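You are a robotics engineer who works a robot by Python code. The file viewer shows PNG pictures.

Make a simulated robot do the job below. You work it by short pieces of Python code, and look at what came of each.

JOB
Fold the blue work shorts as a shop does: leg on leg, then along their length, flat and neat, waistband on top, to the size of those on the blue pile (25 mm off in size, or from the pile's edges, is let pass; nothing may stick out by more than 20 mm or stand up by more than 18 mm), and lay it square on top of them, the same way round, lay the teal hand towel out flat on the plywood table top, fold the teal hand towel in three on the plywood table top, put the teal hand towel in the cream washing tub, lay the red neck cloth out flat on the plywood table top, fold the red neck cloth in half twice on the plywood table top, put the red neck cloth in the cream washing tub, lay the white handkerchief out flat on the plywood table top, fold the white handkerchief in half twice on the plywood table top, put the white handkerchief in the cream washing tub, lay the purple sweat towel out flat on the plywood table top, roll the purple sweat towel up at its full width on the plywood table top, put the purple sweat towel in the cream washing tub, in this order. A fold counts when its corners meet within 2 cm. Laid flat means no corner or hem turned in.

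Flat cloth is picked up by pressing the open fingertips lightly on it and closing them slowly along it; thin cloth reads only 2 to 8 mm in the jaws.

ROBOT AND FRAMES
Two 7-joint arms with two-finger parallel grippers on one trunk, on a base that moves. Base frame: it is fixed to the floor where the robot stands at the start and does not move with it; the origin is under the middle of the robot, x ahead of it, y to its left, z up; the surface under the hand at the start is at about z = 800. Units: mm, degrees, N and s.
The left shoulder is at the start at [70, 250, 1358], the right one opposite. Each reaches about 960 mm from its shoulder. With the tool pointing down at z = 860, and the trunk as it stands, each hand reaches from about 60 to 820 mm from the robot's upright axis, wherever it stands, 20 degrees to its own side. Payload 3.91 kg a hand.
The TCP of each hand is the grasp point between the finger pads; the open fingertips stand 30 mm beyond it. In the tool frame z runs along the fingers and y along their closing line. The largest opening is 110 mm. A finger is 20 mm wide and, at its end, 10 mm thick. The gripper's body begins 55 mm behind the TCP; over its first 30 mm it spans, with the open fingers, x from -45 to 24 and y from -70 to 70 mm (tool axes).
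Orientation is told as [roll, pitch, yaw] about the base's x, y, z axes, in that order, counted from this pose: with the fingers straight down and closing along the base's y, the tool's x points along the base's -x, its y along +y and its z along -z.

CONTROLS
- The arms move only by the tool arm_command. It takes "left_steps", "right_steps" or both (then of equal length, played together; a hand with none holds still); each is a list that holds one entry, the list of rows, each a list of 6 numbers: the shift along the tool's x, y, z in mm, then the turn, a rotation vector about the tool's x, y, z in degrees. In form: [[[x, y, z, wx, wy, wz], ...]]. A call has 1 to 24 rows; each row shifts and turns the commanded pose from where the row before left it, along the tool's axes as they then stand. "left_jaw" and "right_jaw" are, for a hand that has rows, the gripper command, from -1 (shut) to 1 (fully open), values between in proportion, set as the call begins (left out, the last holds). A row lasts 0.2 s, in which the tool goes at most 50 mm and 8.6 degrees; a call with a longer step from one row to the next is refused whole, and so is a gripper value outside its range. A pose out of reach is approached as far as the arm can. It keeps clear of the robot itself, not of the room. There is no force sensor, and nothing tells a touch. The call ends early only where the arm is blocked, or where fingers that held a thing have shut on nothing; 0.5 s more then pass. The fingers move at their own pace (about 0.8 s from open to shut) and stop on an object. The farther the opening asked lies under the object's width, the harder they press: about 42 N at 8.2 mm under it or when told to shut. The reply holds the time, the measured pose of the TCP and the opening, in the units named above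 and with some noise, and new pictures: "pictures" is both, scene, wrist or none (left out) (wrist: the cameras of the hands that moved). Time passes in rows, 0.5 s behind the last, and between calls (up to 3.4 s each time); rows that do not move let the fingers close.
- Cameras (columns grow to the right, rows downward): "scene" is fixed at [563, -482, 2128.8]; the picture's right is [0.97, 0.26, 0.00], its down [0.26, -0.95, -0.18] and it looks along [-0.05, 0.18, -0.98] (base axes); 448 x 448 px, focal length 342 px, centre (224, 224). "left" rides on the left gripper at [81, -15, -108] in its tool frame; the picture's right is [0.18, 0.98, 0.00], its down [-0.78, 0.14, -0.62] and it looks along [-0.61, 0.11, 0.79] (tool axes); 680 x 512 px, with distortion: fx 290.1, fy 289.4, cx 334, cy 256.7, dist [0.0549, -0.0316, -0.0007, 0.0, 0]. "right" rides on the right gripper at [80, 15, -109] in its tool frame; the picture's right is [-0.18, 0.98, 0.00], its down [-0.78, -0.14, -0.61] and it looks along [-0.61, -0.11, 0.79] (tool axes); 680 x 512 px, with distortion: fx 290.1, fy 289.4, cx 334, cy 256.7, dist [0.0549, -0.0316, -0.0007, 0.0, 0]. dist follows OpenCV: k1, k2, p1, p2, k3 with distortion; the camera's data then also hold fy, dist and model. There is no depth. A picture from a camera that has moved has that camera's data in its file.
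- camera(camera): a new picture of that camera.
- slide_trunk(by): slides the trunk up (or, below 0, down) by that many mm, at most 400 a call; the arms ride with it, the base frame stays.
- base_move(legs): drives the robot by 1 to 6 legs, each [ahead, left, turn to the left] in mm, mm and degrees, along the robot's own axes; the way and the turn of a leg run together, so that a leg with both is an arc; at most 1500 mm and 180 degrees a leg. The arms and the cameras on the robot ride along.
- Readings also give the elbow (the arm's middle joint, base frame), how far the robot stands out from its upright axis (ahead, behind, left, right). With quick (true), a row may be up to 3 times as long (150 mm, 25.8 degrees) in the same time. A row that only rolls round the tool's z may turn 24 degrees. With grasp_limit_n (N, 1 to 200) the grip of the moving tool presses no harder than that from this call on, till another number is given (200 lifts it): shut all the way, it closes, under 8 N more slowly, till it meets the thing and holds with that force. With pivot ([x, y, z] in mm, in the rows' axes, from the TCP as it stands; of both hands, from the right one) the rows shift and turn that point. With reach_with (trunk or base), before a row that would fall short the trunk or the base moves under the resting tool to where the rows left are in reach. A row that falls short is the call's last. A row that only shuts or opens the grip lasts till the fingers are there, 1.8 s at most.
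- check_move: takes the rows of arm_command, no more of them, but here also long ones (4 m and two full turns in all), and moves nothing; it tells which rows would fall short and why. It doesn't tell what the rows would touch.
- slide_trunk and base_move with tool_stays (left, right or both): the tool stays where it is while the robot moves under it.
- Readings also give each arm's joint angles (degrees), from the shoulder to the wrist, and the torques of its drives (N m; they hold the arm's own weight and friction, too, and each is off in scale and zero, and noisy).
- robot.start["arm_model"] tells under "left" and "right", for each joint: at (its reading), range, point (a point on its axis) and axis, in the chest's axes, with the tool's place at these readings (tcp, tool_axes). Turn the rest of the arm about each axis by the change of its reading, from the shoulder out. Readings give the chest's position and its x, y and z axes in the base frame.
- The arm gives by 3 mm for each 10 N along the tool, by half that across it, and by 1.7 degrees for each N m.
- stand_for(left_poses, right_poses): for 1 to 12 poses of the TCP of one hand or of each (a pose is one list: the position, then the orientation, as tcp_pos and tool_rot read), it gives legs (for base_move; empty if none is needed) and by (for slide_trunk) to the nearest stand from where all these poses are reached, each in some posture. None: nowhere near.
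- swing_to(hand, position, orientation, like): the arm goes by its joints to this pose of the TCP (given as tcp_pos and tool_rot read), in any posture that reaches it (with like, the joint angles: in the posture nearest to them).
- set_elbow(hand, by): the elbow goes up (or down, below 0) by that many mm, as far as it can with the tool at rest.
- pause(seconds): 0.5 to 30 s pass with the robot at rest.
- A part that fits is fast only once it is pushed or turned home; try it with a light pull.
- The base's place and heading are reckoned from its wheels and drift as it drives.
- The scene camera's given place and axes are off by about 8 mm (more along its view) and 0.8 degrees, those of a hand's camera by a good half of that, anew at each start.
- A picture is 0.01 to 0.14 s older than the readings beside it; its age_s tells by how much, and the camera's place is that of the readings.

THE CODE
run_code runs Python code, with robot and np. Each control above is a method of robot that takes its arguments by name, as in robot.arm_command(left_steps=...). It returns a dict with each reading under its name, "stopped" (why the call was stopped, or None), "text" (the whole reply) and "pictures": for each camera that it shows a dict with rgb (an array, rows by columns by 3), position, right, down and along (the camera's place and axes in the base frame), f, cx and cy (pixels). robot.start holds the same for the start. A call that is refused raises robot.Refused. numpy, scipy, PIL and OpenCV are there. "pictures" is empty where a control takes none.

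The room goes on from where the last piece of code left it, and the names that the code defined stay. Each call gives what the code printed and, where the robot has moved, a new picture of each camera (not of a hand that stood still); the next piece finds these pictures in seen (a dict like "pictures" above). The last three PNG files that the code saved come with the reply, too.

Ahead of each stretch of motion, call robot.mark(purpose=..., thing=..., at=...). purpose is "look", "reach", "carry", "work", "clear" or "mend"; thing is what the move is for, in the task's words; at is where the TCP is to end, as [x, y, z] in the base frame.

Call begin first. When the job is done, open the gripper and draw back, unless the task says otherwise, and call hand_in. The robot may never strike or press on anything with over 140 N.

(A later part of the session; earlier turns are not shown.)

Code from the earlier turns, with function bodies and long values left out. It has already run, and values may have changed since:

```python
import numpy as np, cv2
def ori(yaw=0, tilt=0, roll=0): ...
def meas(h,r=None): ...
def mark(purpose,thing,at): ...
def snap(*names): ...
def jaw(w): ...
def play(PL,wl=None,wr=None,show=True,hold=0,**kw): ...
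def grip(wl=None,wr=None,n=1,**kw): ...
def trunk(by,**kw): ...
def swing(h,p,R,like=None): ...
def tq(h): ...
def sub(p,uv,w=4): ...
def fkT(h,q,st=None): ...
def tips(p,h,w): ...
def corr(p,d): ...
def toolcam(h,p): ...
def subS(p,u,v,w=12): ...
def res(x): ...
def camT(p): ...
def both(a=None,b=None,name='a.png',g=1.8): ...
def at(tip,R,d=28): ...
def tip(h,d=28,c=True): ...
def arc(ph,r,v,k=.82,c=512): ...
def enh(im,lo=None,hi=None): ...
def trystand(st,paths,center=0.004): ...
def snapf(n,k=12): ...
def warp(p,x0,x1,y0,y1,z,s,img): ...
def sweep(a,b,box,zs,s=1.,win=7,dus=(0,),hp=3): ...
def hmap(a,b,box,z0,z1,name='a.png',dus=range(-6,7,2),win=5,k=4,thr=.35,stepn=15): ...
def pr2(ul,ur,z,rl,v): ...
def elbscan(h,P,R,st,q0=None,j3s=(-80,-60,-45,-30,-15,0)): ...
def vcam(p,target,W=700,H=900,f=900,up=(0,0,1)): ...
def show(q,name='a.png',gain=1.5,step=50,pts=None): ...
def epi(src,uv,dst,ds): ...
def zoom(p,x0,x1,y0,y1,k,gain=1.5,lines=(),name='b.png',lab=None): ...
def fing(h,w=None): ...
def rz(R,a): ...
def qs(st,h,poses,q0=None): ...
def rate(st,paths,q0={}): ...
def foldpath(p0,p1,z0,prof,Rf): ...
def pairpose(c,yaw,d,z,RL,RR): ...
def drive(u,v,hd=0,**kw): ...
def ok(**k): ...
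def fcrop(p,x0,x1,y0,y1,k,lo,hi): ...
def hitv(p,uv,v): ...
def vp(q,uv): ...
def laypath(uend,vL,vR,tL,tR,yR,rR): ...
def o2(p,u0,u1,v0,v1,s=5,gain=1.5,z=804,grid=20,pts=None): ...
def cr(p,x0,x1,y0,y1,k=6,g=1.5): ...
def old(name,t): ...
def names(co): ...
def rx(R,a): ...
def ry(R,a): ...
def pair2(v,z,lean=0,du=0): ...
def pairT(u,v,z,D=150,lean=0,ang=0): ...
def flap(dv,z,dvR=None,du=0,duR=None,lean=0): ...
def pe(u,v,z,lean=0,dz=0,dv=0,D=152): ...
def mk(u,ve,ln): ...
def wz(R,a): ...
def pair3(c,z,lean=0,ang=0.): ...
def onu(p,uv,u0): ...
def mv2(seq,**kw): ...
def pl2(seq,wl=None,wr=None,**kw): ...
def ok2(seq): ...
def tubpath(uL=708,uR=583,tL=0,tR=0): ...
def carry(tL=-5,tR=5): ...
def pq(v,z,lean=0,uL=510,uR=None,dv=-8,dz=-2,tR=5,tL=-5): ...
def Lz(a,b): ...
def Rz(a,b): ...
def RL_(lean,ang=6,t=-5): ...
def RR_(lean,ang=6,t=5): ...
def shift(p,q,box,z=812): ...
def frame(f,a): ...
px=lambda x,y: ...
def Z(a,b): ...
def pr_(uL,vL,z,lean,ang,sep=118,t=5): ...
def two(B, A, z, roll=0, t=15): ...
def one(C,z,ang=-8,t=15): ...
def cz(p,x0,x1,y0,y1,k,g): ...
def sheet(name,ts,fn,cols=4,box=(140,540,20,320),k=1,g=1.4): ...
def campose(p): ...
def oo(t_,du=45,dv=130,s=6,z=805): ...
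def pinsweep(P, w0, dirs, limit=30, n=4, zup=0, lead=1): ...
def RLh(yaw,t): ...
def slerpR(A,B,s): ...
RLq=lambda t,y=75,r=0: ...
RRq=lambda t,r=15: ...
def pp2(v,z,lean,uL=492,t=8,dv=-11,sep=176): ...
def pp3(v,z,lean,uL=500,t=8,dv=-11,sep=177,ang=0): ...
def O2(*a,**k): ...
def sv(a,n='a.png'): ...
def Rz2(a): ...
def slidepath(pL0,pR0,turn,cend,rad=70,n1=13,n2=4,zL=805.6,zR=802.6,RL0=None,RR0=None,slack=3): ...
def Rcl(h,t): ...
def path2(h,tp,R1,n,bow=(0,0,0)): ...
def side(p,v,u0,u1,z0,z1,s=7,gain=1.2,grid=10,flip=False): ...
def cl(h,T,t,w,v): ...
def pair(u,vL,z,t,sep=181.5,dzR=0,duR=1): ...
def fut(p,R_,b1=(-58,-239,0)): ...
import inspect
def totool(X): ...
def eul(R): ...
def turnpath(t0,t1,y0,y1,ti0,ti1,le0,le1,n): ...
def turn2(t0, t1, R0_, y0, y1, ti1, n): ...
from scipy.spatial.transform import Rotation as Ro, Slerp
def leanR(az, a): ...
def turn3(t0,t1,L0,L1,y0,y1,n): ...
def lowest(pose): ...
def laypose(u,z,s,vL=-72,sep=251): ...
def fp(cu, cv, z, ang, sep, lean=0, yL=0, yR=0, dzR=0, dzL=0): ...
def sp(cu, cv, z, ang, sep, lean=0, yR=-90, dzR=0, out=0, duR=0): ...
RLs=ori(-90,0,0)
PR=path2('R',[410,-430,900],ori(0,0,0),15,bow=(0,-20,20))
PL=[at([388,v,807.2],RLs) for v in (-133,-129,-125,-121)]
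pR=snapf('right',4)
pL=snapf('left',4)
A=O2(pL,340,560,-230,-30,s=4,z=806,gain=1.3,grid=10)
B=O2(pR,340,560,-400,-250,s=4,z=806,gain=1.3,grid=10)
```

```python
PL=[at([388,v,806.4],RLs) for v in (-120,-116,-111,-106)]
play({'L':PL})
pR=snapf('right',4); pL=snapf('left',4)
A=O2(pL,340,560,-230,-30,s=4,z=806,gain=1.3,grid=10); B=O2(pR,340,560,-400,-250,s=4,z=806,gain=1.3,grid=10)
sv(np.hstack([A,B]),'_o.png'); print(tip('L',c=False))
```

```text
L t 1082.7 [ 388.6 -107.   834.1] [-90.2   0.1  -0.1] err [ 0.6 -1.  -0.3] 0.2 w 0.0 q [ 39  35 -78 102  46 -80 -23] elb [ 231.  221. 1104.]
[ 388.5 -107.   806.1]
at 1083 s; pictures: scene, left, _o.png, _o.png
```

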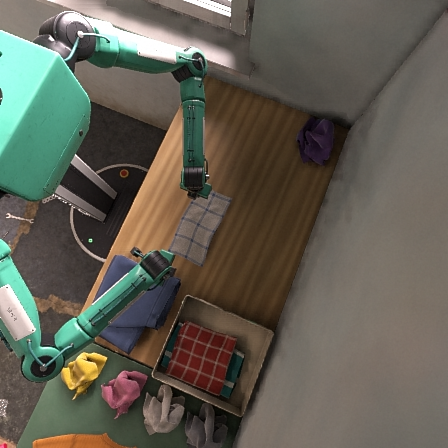

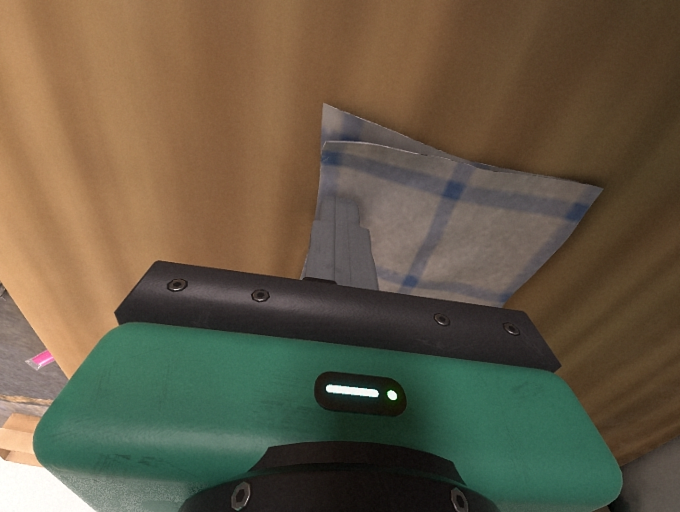

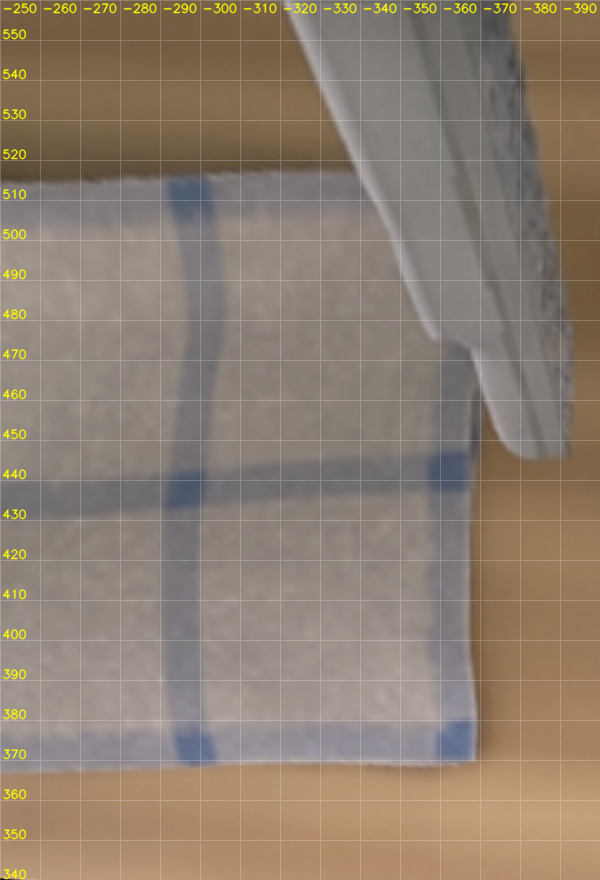

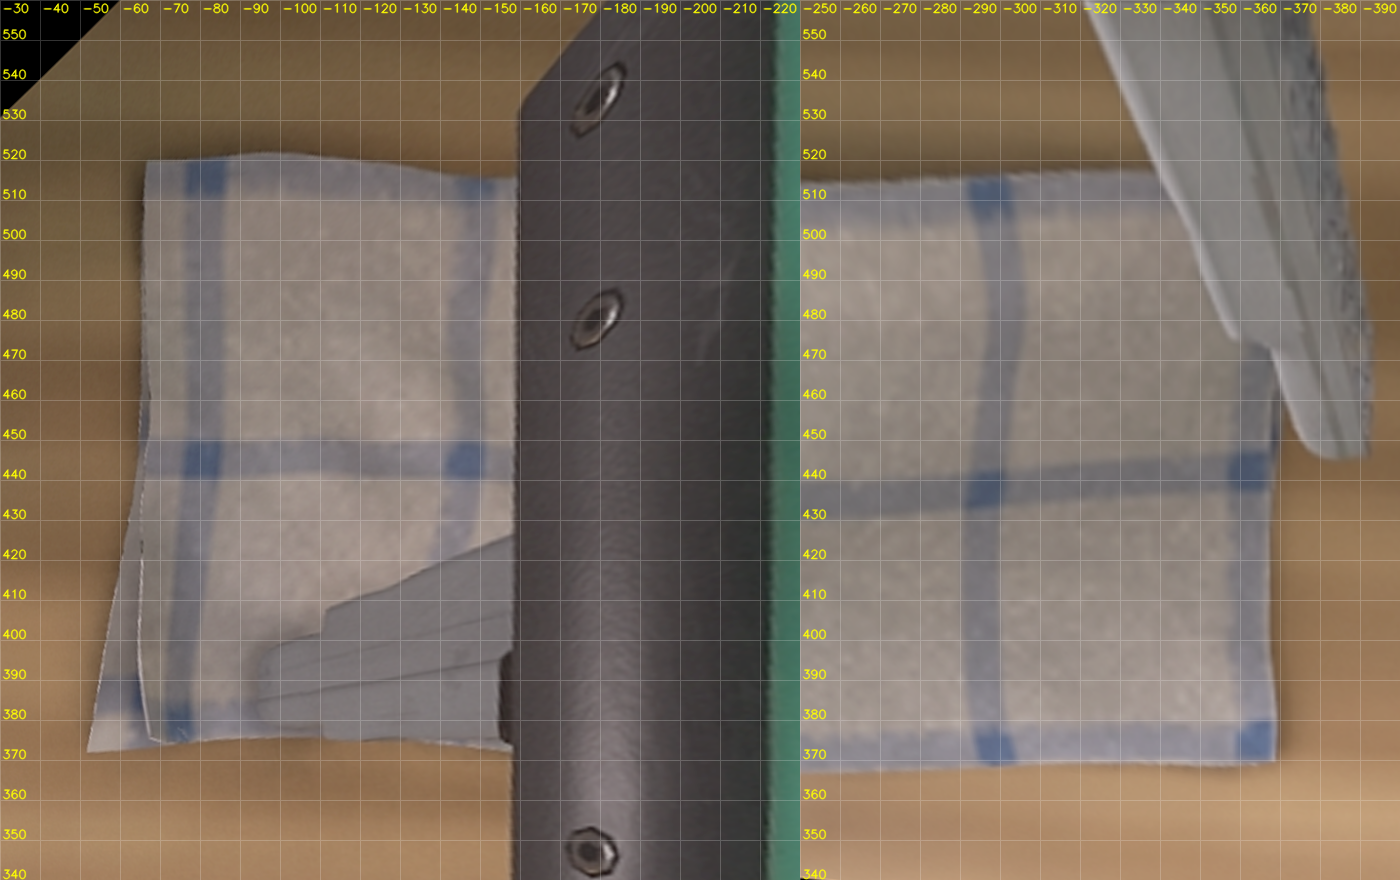

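```python
PL=[at([388,-106,808.5],RLs)]+[at([u,v,808],RLs) for u,v in ((387,-98),(385,-88),(383,-78),(382,-72))]+[at([382,-71,804.5],RLs)]*7+[at([382,-71,812],RLs),at([386,-85,828],RLs),at([395,-110,845],RLs)]
play({'L':PL})
pL=snapf('left',4); pS=snapf('scene',6)
A=O2(pL,340,560,-230,-30,s=4,z=806,gain=1.3,grid=10); sv(A,'_o.png')
pLa=pL
```

```text
L t 1086.2 [ 394.9 -111.1  873.2] [-90.2  -0.   -0.1] err [-0.1 -1.1  0.2] 0.2 w 0.0 q [ 41  36 -76 106  48 -84 -22] elb [ 241.  224. 1114.]
at 1086 s; pictures: scene, left, _o.png, _o.png
```

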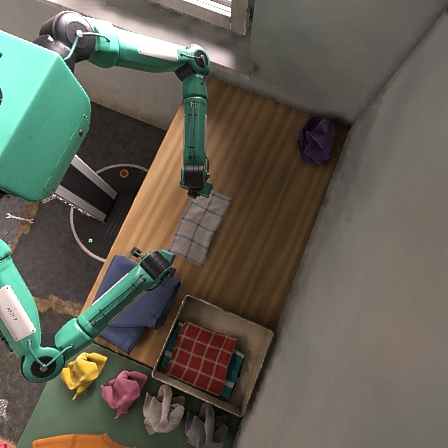

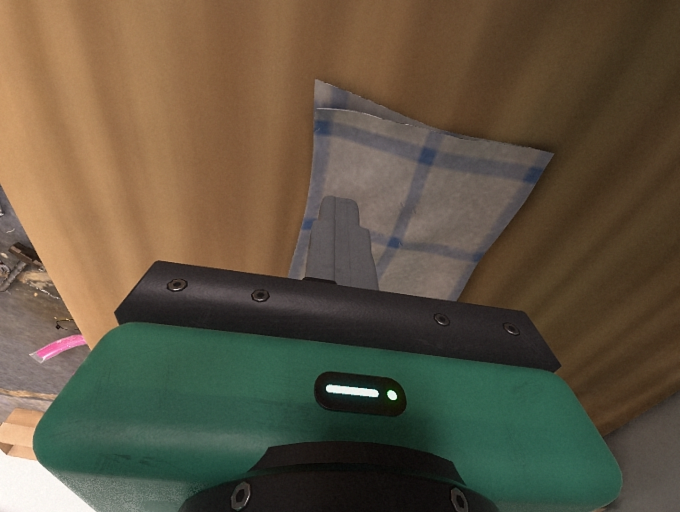

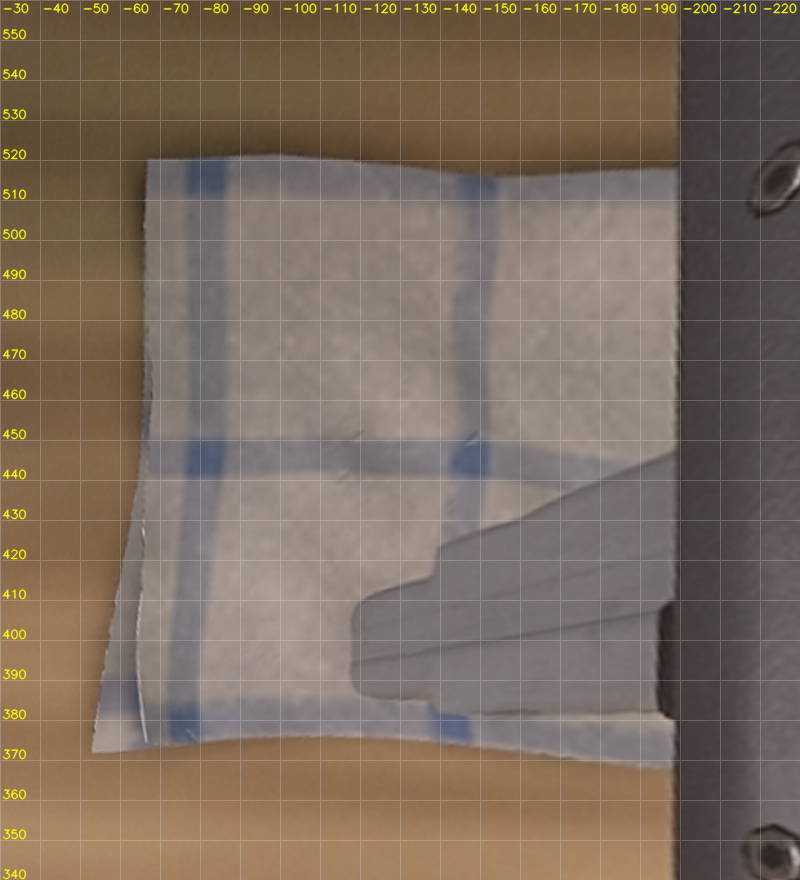

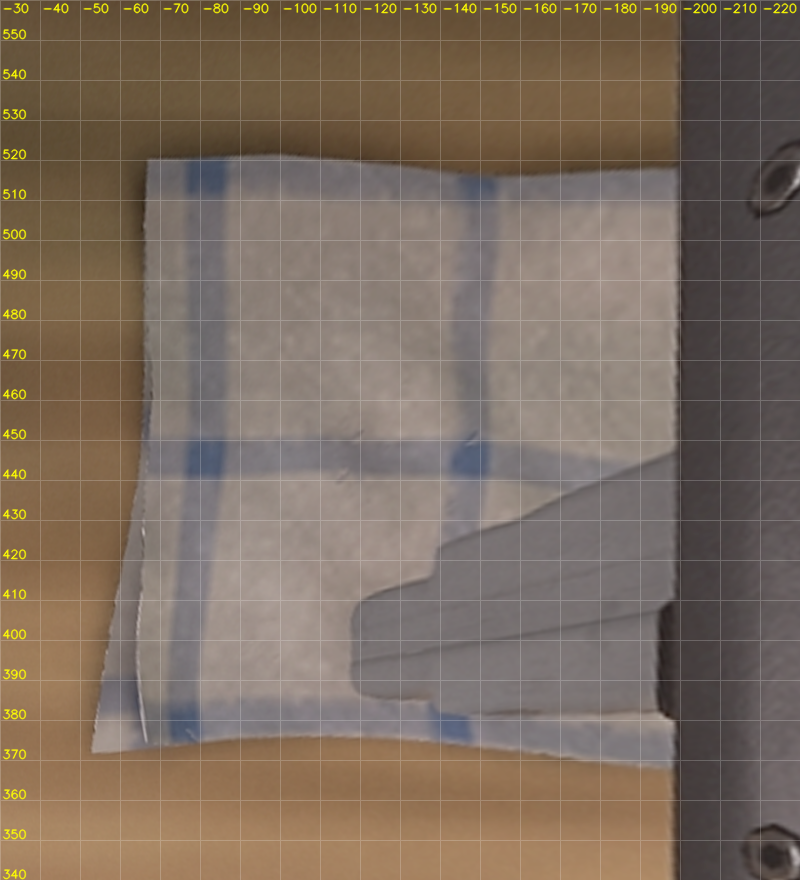

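```python
def up(cu,cv,z,ang=0,lean=0,t=8,sep=116,dzR=-1.5,dvR=0):
    # left hand far, right hand near, closing along v; lean<0: fingers point to -v
    d=np.array([np.cos(np.radians(ang)),np.sin(np.radians(ang)),0]); e=np.array([-d[1],d[0],0]); c=np.array([cu,cv,z])
    RLx=wz(rx(ry(ori(-180,0,0),t),lean),ang); RRx=wz(rx(ry(ori(0,0,0),-t),lean),ang)
    return at(c+d*sep/2,RLx),at(c-d*sep/2+e*dvR+[0,0,dzR],RRx)
for t in (0,4,8):
    a,b=up(442,-213,850,t=t)
    PL=path2('L',a[0]+a[1][:,2]*28,a[1],15,bow=(30,20,25)); PR=path2('R',b[0]+b[1][:,2]*28,b[1],15,bow=(-20,-20,0))
    a,b=up(442,-213,805,t=t)
    print(t,ok(L=PL+[a],R=PR+[b]))
```

```text
14 rows: every row is in reach
0 True
14 rows: every row is in reach
4 True
14 rows: every row is in reach
8 True
at 1086 s; pictures: scene
```

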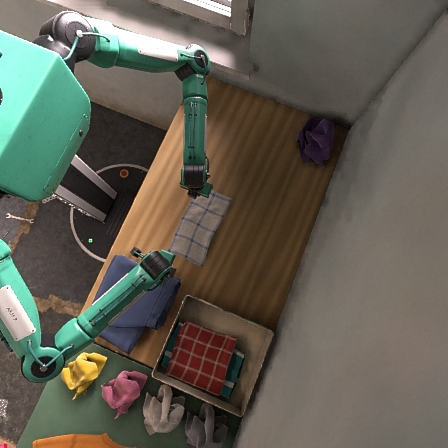

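```python
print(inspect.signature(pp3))
def laytest(c0,ang,leanmax,t=8,L=190):
    a,b=up(442,-213,850,t=t)
    PL=path2('L',a[0]+a[1][:,2]*28,a[1],15,bow=(30,20,25)); PR=path2('R',b[0]+b[1][:,2]*28,b[1],15,bow=(-20,-20,0))
    e=np.array([-np.sin(np.radians(ang)),np.cos(np.radians(ang))]); c0=np.array(c0,float)
    seq=[up(442,-213,805,t=t),up(442,-213,900,t=t)]
    for s in (.25,.5,.75,1): 
        c=np.array([442,-213])*(1-s)+c0*s; seq.append(up(c[0],c[1],960,ang*s,t=t))
    for s,z,l in ((.1,936,0),(.35,922,.2),(.55,890,.45),(.75,852,.75),(.9,822,.95),(1,815,1)):
        c=c0+e*L*s; seq.append(up(c[0],c[1],z,ang,-leanmax*l,t=t))
    return ok(L=PL+[s[0] for s in seq],R=PR+[s[1] for s in seq])
for c0,ang,lm in [((450,-385),0,35),((500,-385),0,35),((500,-370),30,35),((520,-350),45,38)]:
    print(c0,ang,lm,laytest(c0,ang,lm))
```

```text
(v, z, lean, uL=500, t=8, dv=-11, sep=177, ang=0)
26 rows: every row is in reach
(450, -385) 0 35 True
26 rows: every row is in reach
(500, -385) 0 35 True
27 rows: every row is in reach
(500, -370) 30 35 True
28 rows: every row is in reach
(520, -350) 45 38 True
at 1086 s; pictures: scene
```

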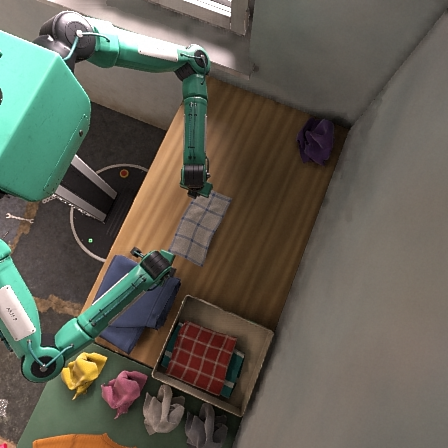

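```python
def chk(L=None,R=None):
    # raw check with long rows
    kw={}
    for h,P in (('L',L),('R',R)):
        if P is None: continue
        p0,R0_=meas(h); rows=[]
        for p,Rm in P:
            rows.append([float(x) for x in list(R0_.T@(p-p0))+list(np.degrees(Ro.from_matrix(R0_.T@Rm).as_rotvec()))]); p0,R0_=p,Rm
        kw['left_steps' if h=='L' else 'right_steps']=[rows]
    r=robot.check_move(**kw); return r['text'] if isinstance(r,dict) else r
def laytest(c0,ang,leanmax,t=8,L=190):
    e=np.array([-np.sin(np.radians(ang)),np.cos(np.radians(ang))]); c0=np.array(c0,float)
    seq=[up(442,-213,860,t=t),up(442,-213,805,t=t),up(442,-213,900,t=t)]
    for s in (.5,1): 
        c=np.array([442,-213])*(1-s)+c0*s; seq.append(up(c[0],c[1],960,ang*s,t=t))
    for s,z,l in ((.1,936,0),(.35,922,.2),(.55,890,.45),(.75,852,.75),(.9,822,.95),(1,815,1),(1.1,835,1)):
        c=c0+e*L*s; seq.append(up(c[0],c[1],z,ang,-leanmax*l,t=t))
    return chk(L=[s[0] for s in seq],R=[s[1] for s in seq])
for c0,ang,lm in [((450,-385),0,35),((500,-385),0,35),((500,-370),30,35),((520,-350),45,38)]:
    print(c0,ang,lm,laytest(c0,ang,lm)[:420])
```

```text
(450, -385) 0 35 every row is in reach
(500, -385) 0 35 every row is in reach
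(500, -370) 30 35 every row is in reach
(520, -350) 45 38 every row is in reach
at 1086 s; pictures: scene
```

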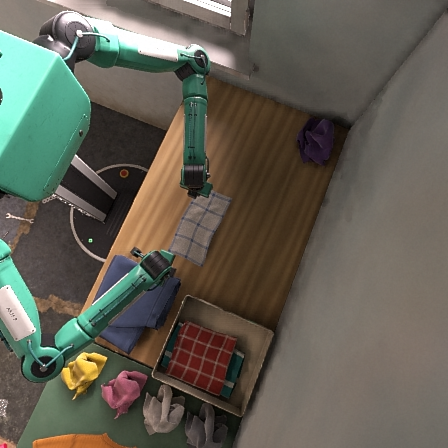

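```python
mark('reach','white handkerchief',[500,-213,803])
a,b=up(442,-213,862,t=8,dvR=-6)
PL=path2('L',a[0]+a[1][:,2]*28,a[1],15,bow=(35,20,20)); PR=path2('R',b[0]+b[1][:,2]*28,b[1],15,bow=(-25,-30,0))
if ok(L=PL,R=PR): play({'L':PL,'R':PR},54,54)
pR=snapf('right',6); pL=snapf('left',6); pS=snapf('scene',6)
A=O2(pL,340,560,-400,-30,s=3.4,z=805.5,gain=1.3,grid=10); sv(A,'a.png'); B=O2(pR,340,560,-400,-30,s=3.4,z=805.5,gain=1.3,grid=10)
```

```text
13 rows: every row is in reach
L t 1089.6 [ 504.1 -213.4  889.1] [180.    8.   -0.3] err [ 0.2 -0.4 -0.6] 0.3 w 53.4 q [  58   16  -86   77   68  -82 -118] elb [ 348.  100. 1163.]
R t 1089.6 [ 378.8 -220.   888.2] [0.  7.8 0.2] err [-1.3 -1.  -0. ] 0.3 w 53.8 q [ 47  16 -87 101  40 -87  84] elb [ 294. -587. 1102.]
at 1090 s; pictures: scene, right, left, a.png, _o.png
```

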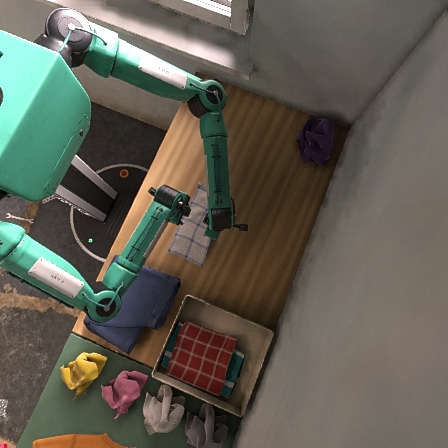

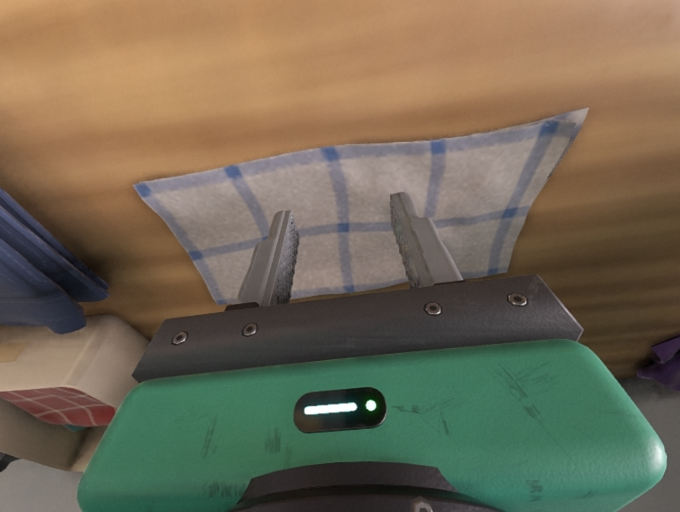

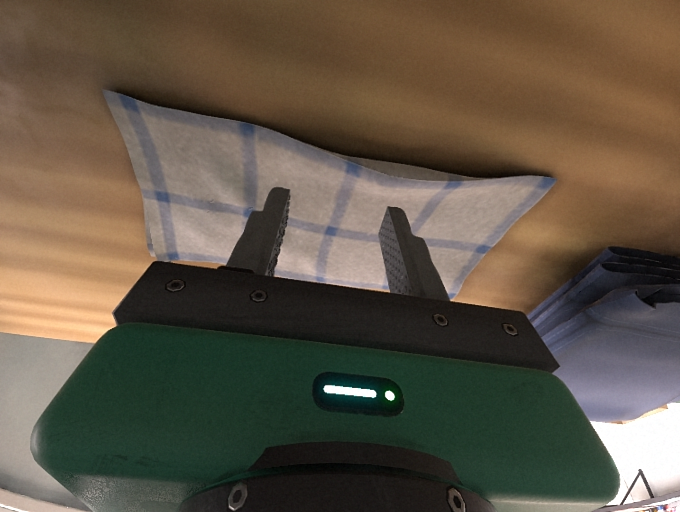

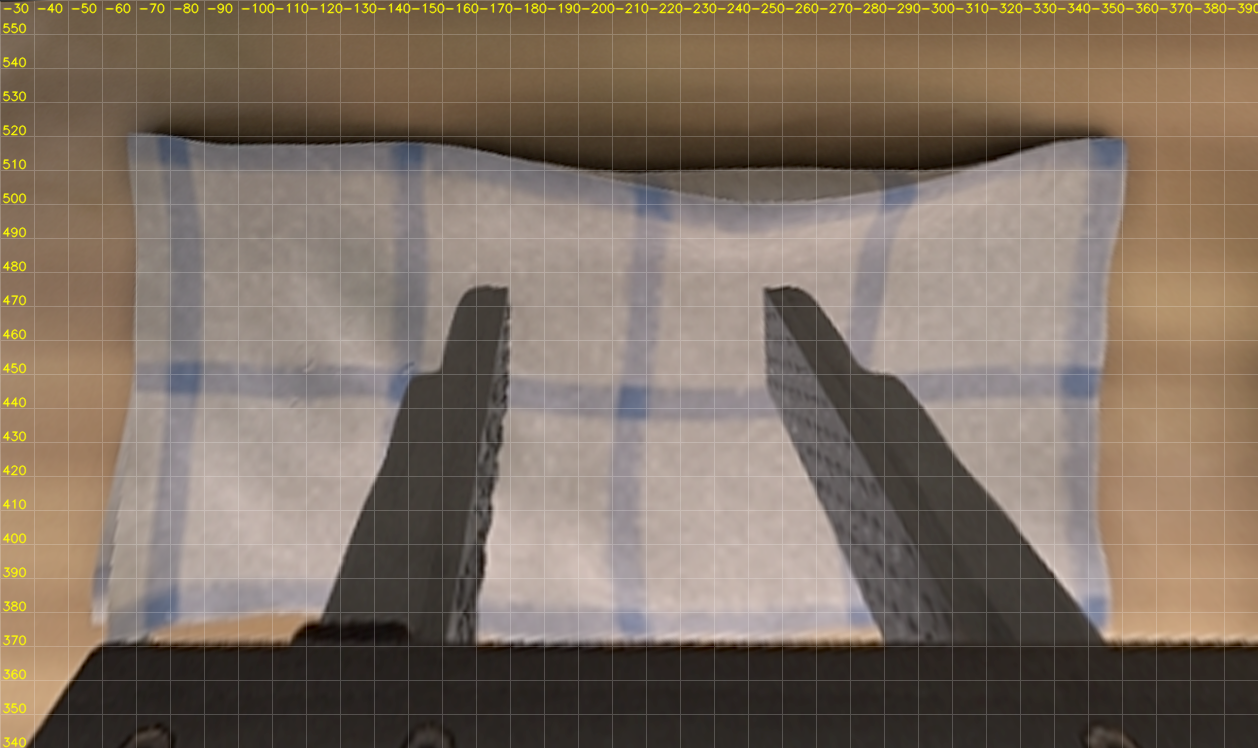

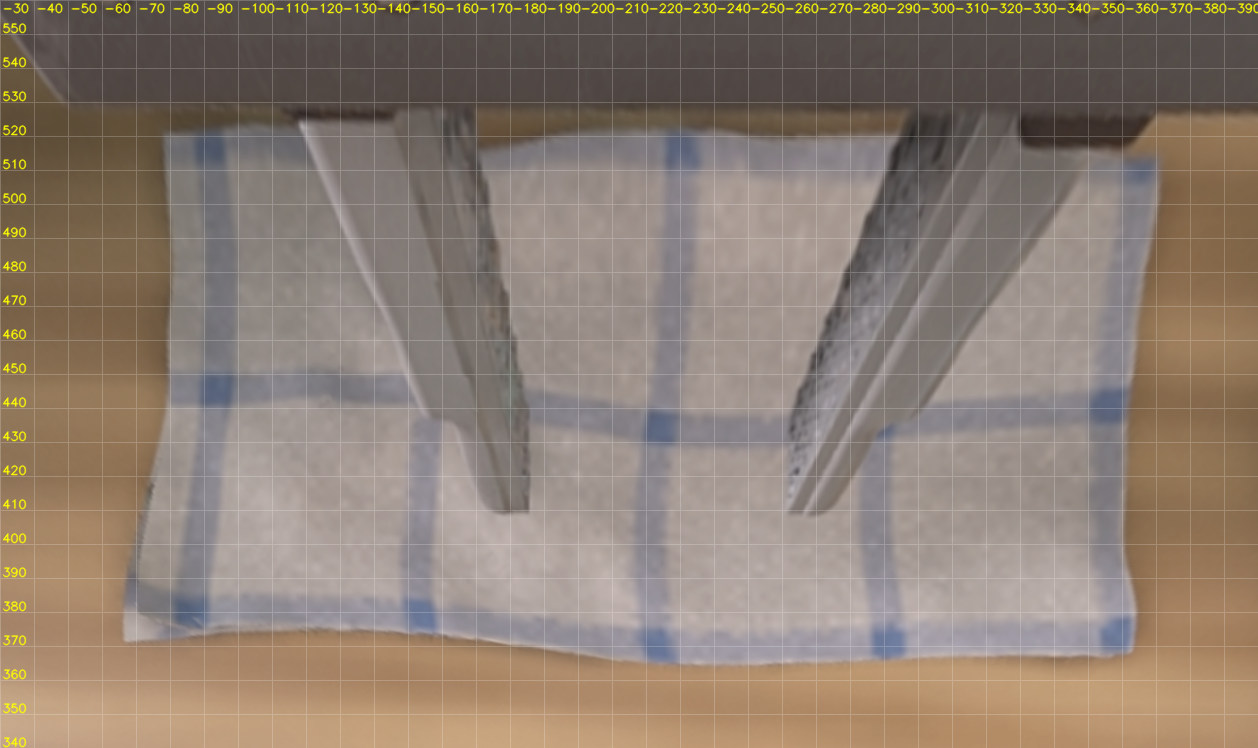

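```python
RLq=up(0,0,0,t=8,ang=-0.3)[0][1]; RRq=up(0,0,0,t=8,ang=-1.2)[1][1]
tl=np.array([503,-210.4,804.3]); tr=np.array([391,-216.7,802.7])
PL=[at([u,-210.4,z],RLq) for u,z in ((494,848),(485,830),(482,816),(485,811),(492,809.5),(499,809),(503,807),(503,804.3),(503,804.3))]
PR=[at([u,-216.7,z],RRq) for u,z in ((382,850),(380,835),(380,825),(382,819),(386,814),(390,809),(391,805.5),(391,802.7),(391,802.7))]
if ok(L=PL,R=PR): play({'L':PL,'R':PR})
pR=snapf('right',4); pL=snapf('left',4)
sv(cr(pL,120,560,100,300,3,1.4),'a.png'); sv(cr(pR,120,560,100,300,3,1.2),'b.png'); print(tip('L',c=False),tip('R',c=False))
```

```text
2 rows: every row is in reach
L t 1091.5 [ 506.8 -211.7  835.1] [179.5   7.8   0.1] err [-0.1 -1.2  3.1] 0.3 w 53.8 q [  55   14  -87   69   66  -77 -122] elb [ 338.   84. 1141.]
R t 1091.5 [ 385.4 -217.   833.3] [-0.9  7.9  0.1] err [-1.7 -0.4  2.9] 0.3 w 54.1 q [ 45  14 -89  93  37 -81  83] elb [ 282. -574. 1087.]
[ 503.  -211.7  807.4] [ 389.3 -217.1  805.6]
at 1092 s; pictures: scene, right, left, a.png, b.png
```

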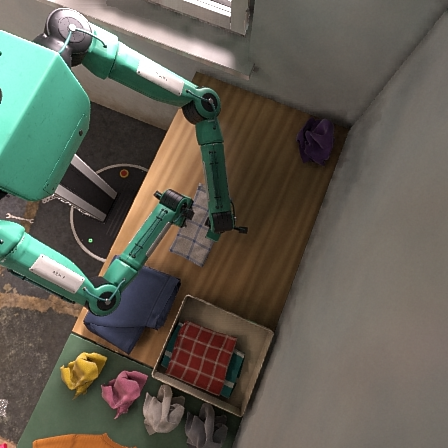

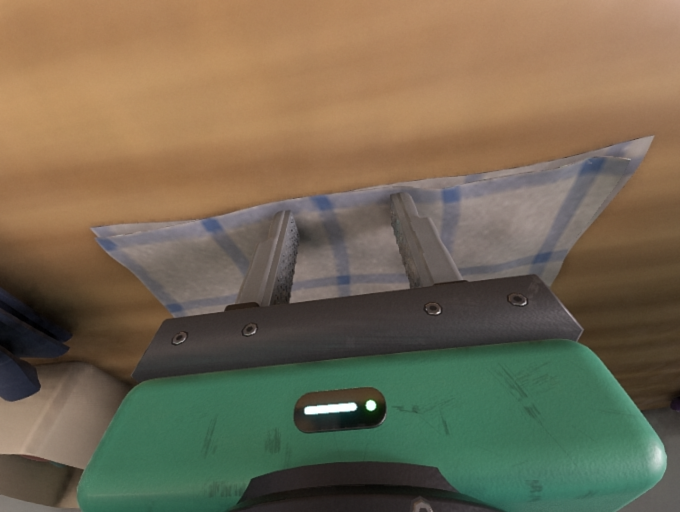

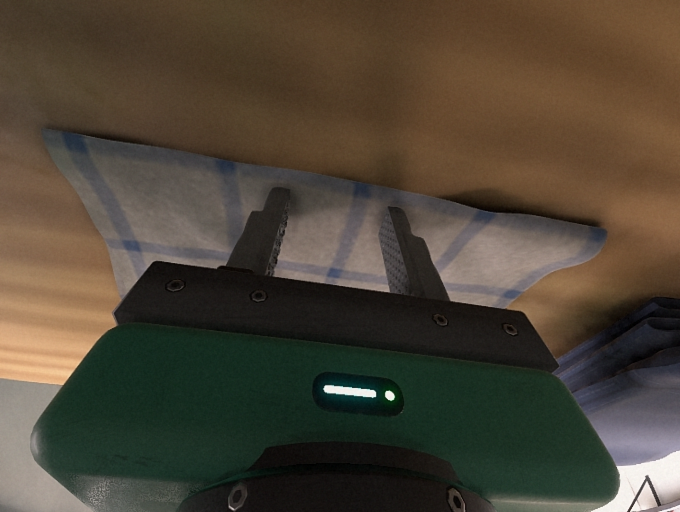

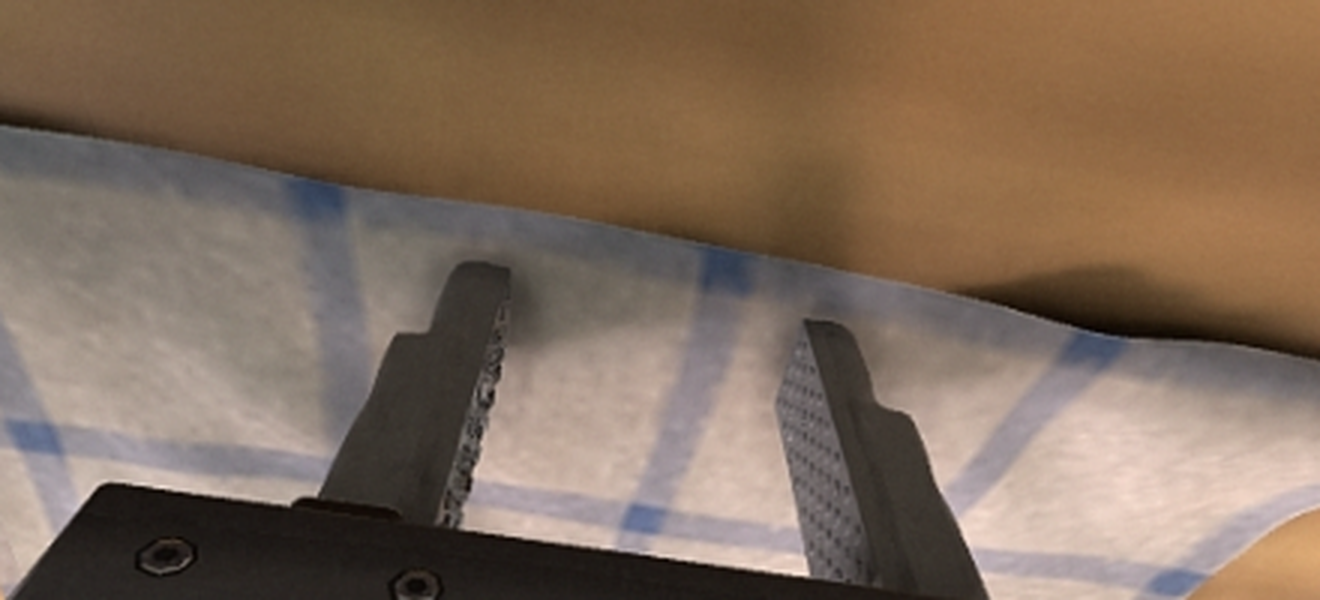

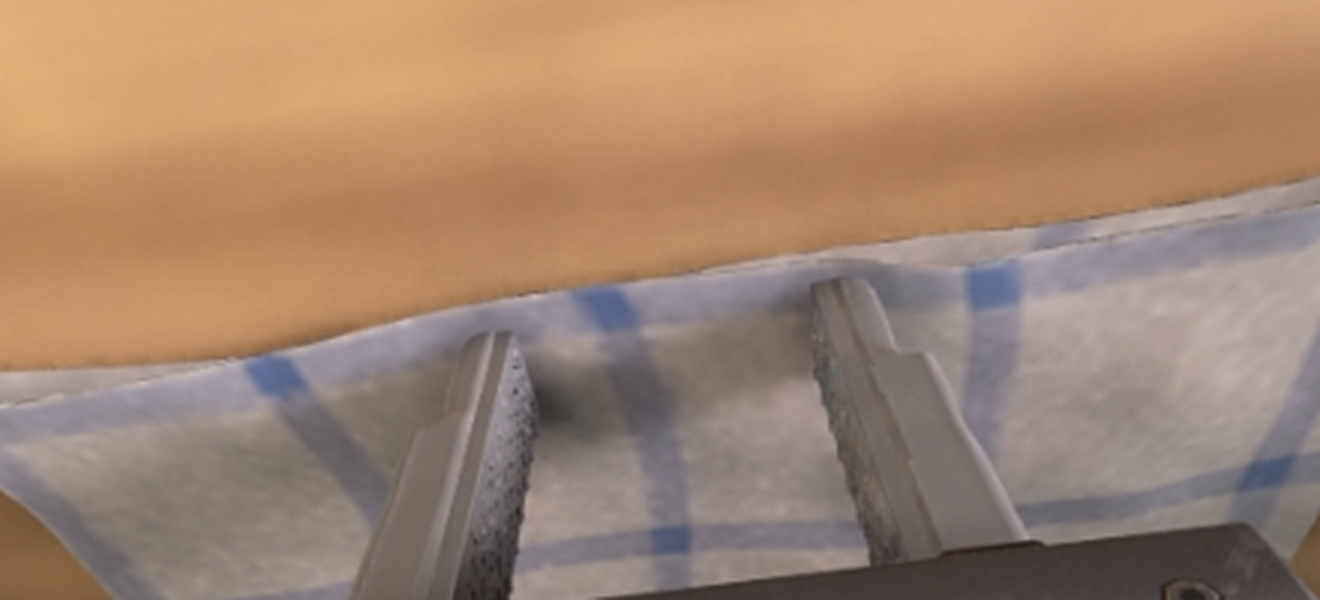

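```python
A=O2(pL,340,560,-400,-30,s=3.4,z=805.5,gain=1.3,grid=10); sv(A,'a.png'); sv(np.hstack([cr(pR,80,160,210,270,8,1.2),cr(pR,585,665,125,185,8,1.2)]),'b.png'); B=O2(pR,340,560,-400,-30,s=3.4,z=804.5,gain=1.3,grid=10)
```

```text
at 1092 s; pictures: a.png, b.png, _o.png
```

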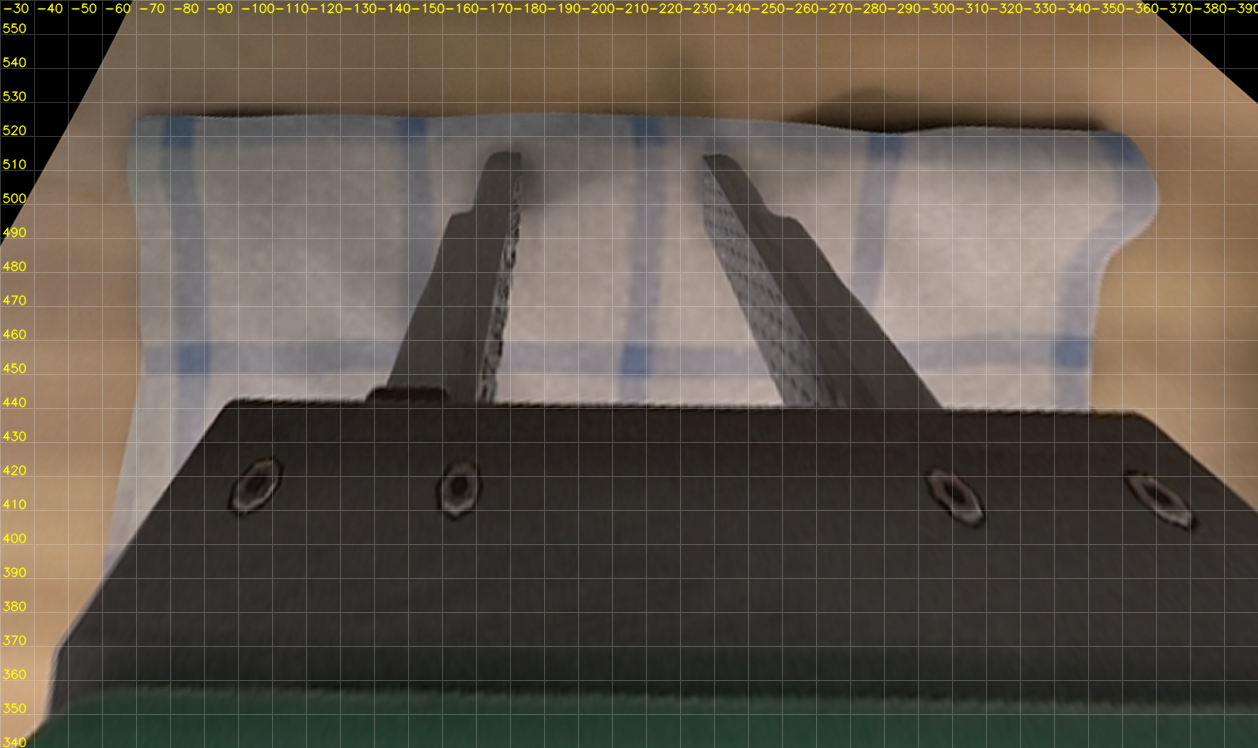

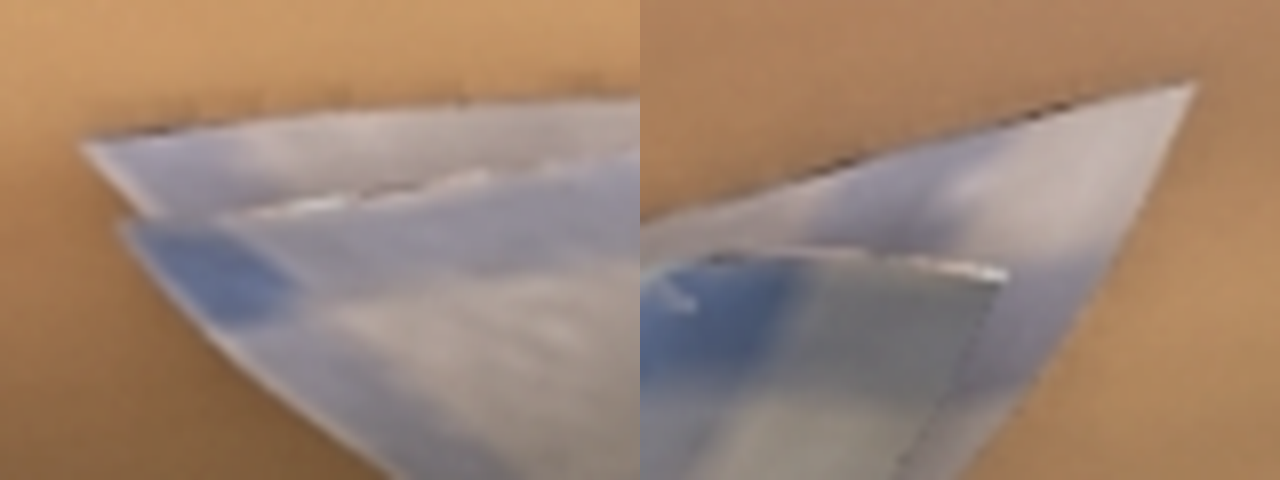

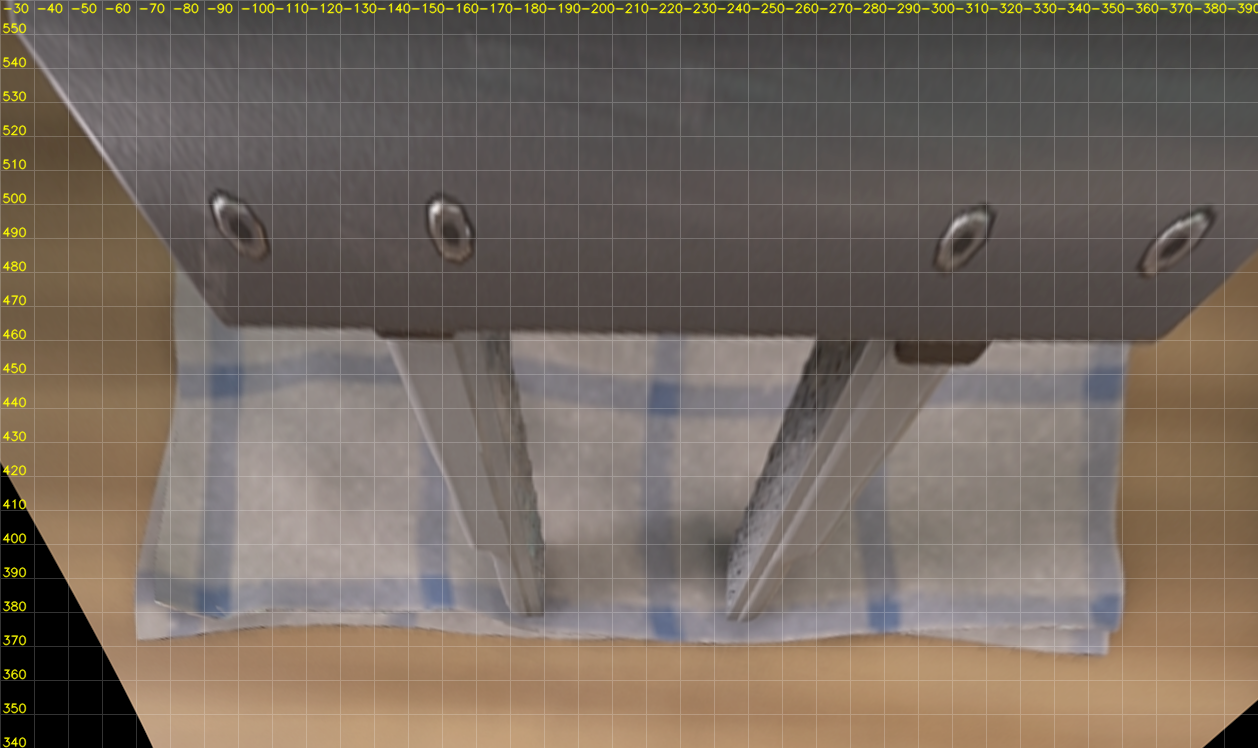

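```python
grip(wl=0,wr=0,n=5,grasp_limit_n=35)
mark('work','white handkerchief',[470,-195,816])
PL=[at(tl+[0,0,dz],RLq) for dz in (5,14,28)]; PR=[at(tr+[0,0,dz],RRq) for dz in (5,14,28)]
play({'L':PL,'R':PR})
pR=snapf('right',3); pL=snapf('left',3)
sv(cr(pL,100,580,80,300,3,1.4),'a.png'); sv(cr(pR,100,600,80,300,3,1.2),'b.png')
```

```text
L t 1094.1 [ 507.3 -212.2  835.3] [179.5   7.9   0.1] err [ 0.4 -1.8  3.3] 0.2 w 2.6 q [  55   14  -87   69   66  -77 -123] elb [ 338.   83. 1141.]
R t 1094.1 [ 386.1 -216.3  833.3] [-1.1  7.8  0.4] err [-1.   0.3  2.9] 0.4 w 10.9 q [ 45  14 -89  93  37 -81  83] elb [ 282. -575. 1086.]
L t 1095.3 [ 507.2 -211.   860.3] [179.6   8.1  -0.1] err [ 0.3 -0.6  0.3] 0.2 w 2.6 q [  57   15  -88   73   68  -79 -120] elb [ 345.   92. 1155.]
R t 1095.3 [ 385.9 -216.9  858.4] [-1.2  7.8  0.3] err [-1.2 -0.3 -0. ] 0.4 w 10.6 q [ 46  15 -89  96  39 -84  84] elb [ 290. -579. 1096.]
at 1095 s; pictures: scene, right, left, a.png, b.png
```

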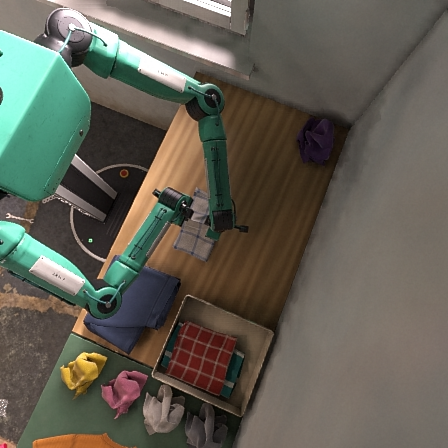

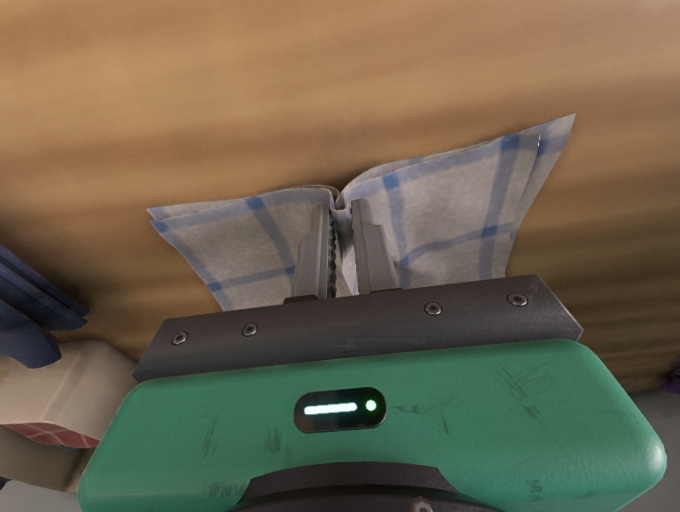

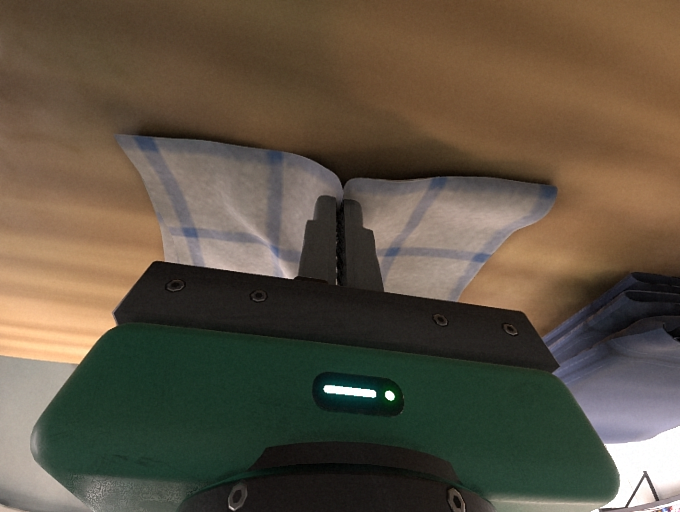

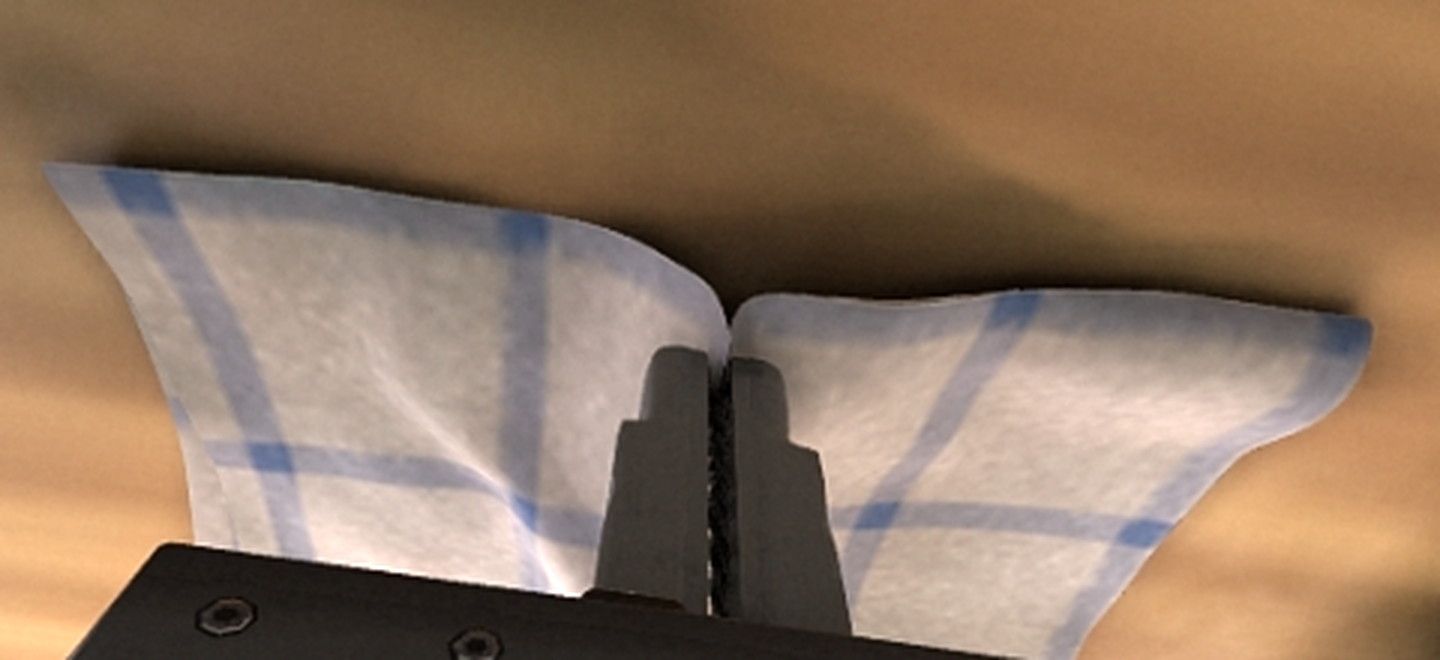

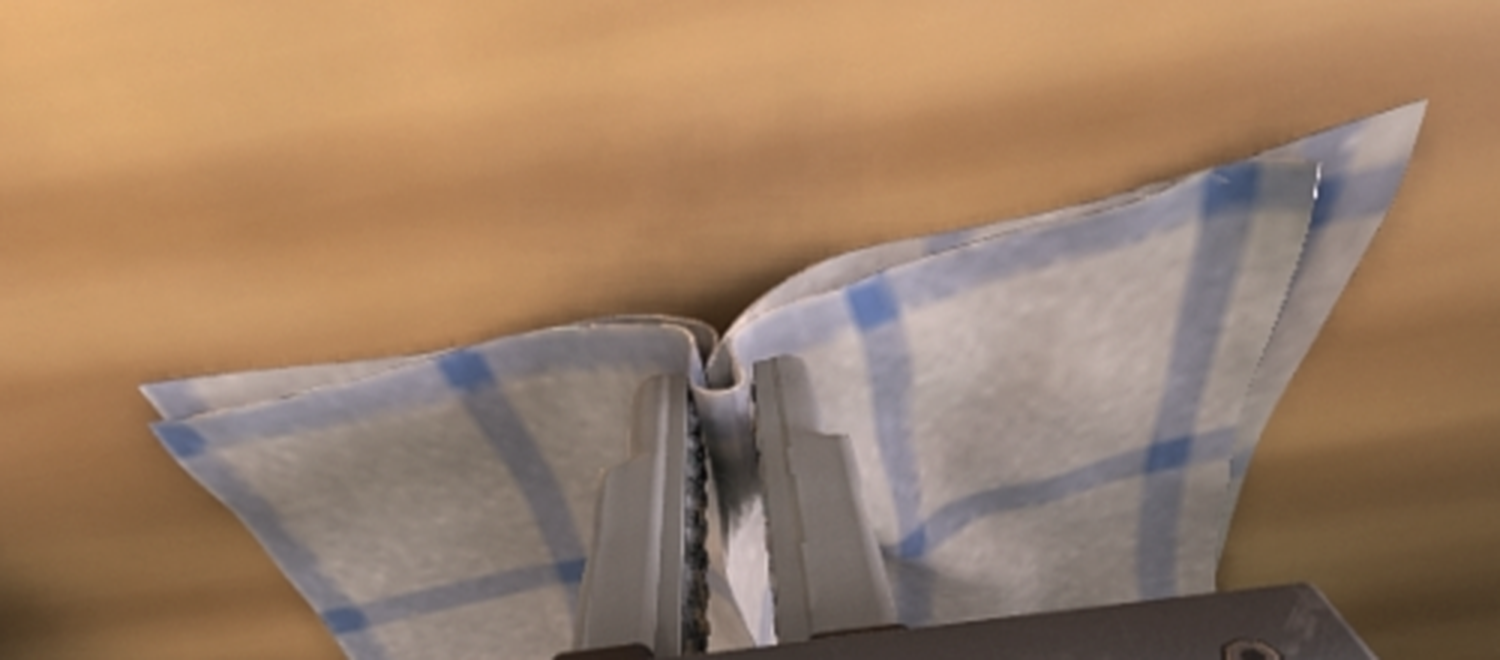

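```python
mark('mend','white handkerchief',tr)
PL=[at(tl+[0,0,dz],RLq) for dz in (16,7,3.5)]; PR=[at(tr+[0,0,dz],RRq) for dz in (16,7,3.5)]
play({'L':PL,'R':PR})
play({'R':[at(tr+[0,0,3.2],RRq),at(tr+[0,0,3],RRq)]},None,18)
play({'R':[at(tr+[-2,0,2.2],wz(RRq,4)),at(tr+[-3,0,2],wz(RRq,6))]})
play({'R':[at(tr+[-3,0,2],wz(RRq,6))]*4},None,0,grasp_limit_n=60)
pR=snapf('right',3)
sv(cr(pR,240,440,130,290,6,1.2),'b.png')
```

```text
L t 1096.3 [ 507.1 -211.7  835.4] [179.5   8.1  -0.1] err [ 0.2 -1.3 -0.1] 0.3 w 2.6 q [  56   14  -88   69   67  -77 -122] elb [ 340.   83. 1144.]
R t 1096.3 [ 385.5 -216.8  833.6] [-1.2  7.8  0.3] err [-1.6 -0.2 -0.3] 0.4 w 10.6 q [ 45  14 -89  93  37 -81  83] elb [ 283. -575. 1087.]
R t 1097.3 [ 385.5 -217.1  833.9] [-1.2  7.8  0.3] err [-1.6 -0.5  0.5] 0.4 w 17.6 q [ 45  15 -89  93  37 -81  83] elb [ 283. -575. 1087.]
R t 1098.3 [ 383.  -217.6  833.3] [5.  7.7 0.3] err [-1.1 -0.5  0.9] 0.5 w 17.6 q [ 46  15 -91  94  38 -80  78] elb [ 286. -578. 1091.]
R t 1099.7 [ 382.9 -217.9  833.2] [5.  7.8 0.2] err [-1.2 -0.9  0.8] 0.4 w 9.0 q [ 46  15 -91  94  38 -80  78] elb [ 285. -579. 1091.]
at 1100 s; pictures: scene, right, left, b.png
```

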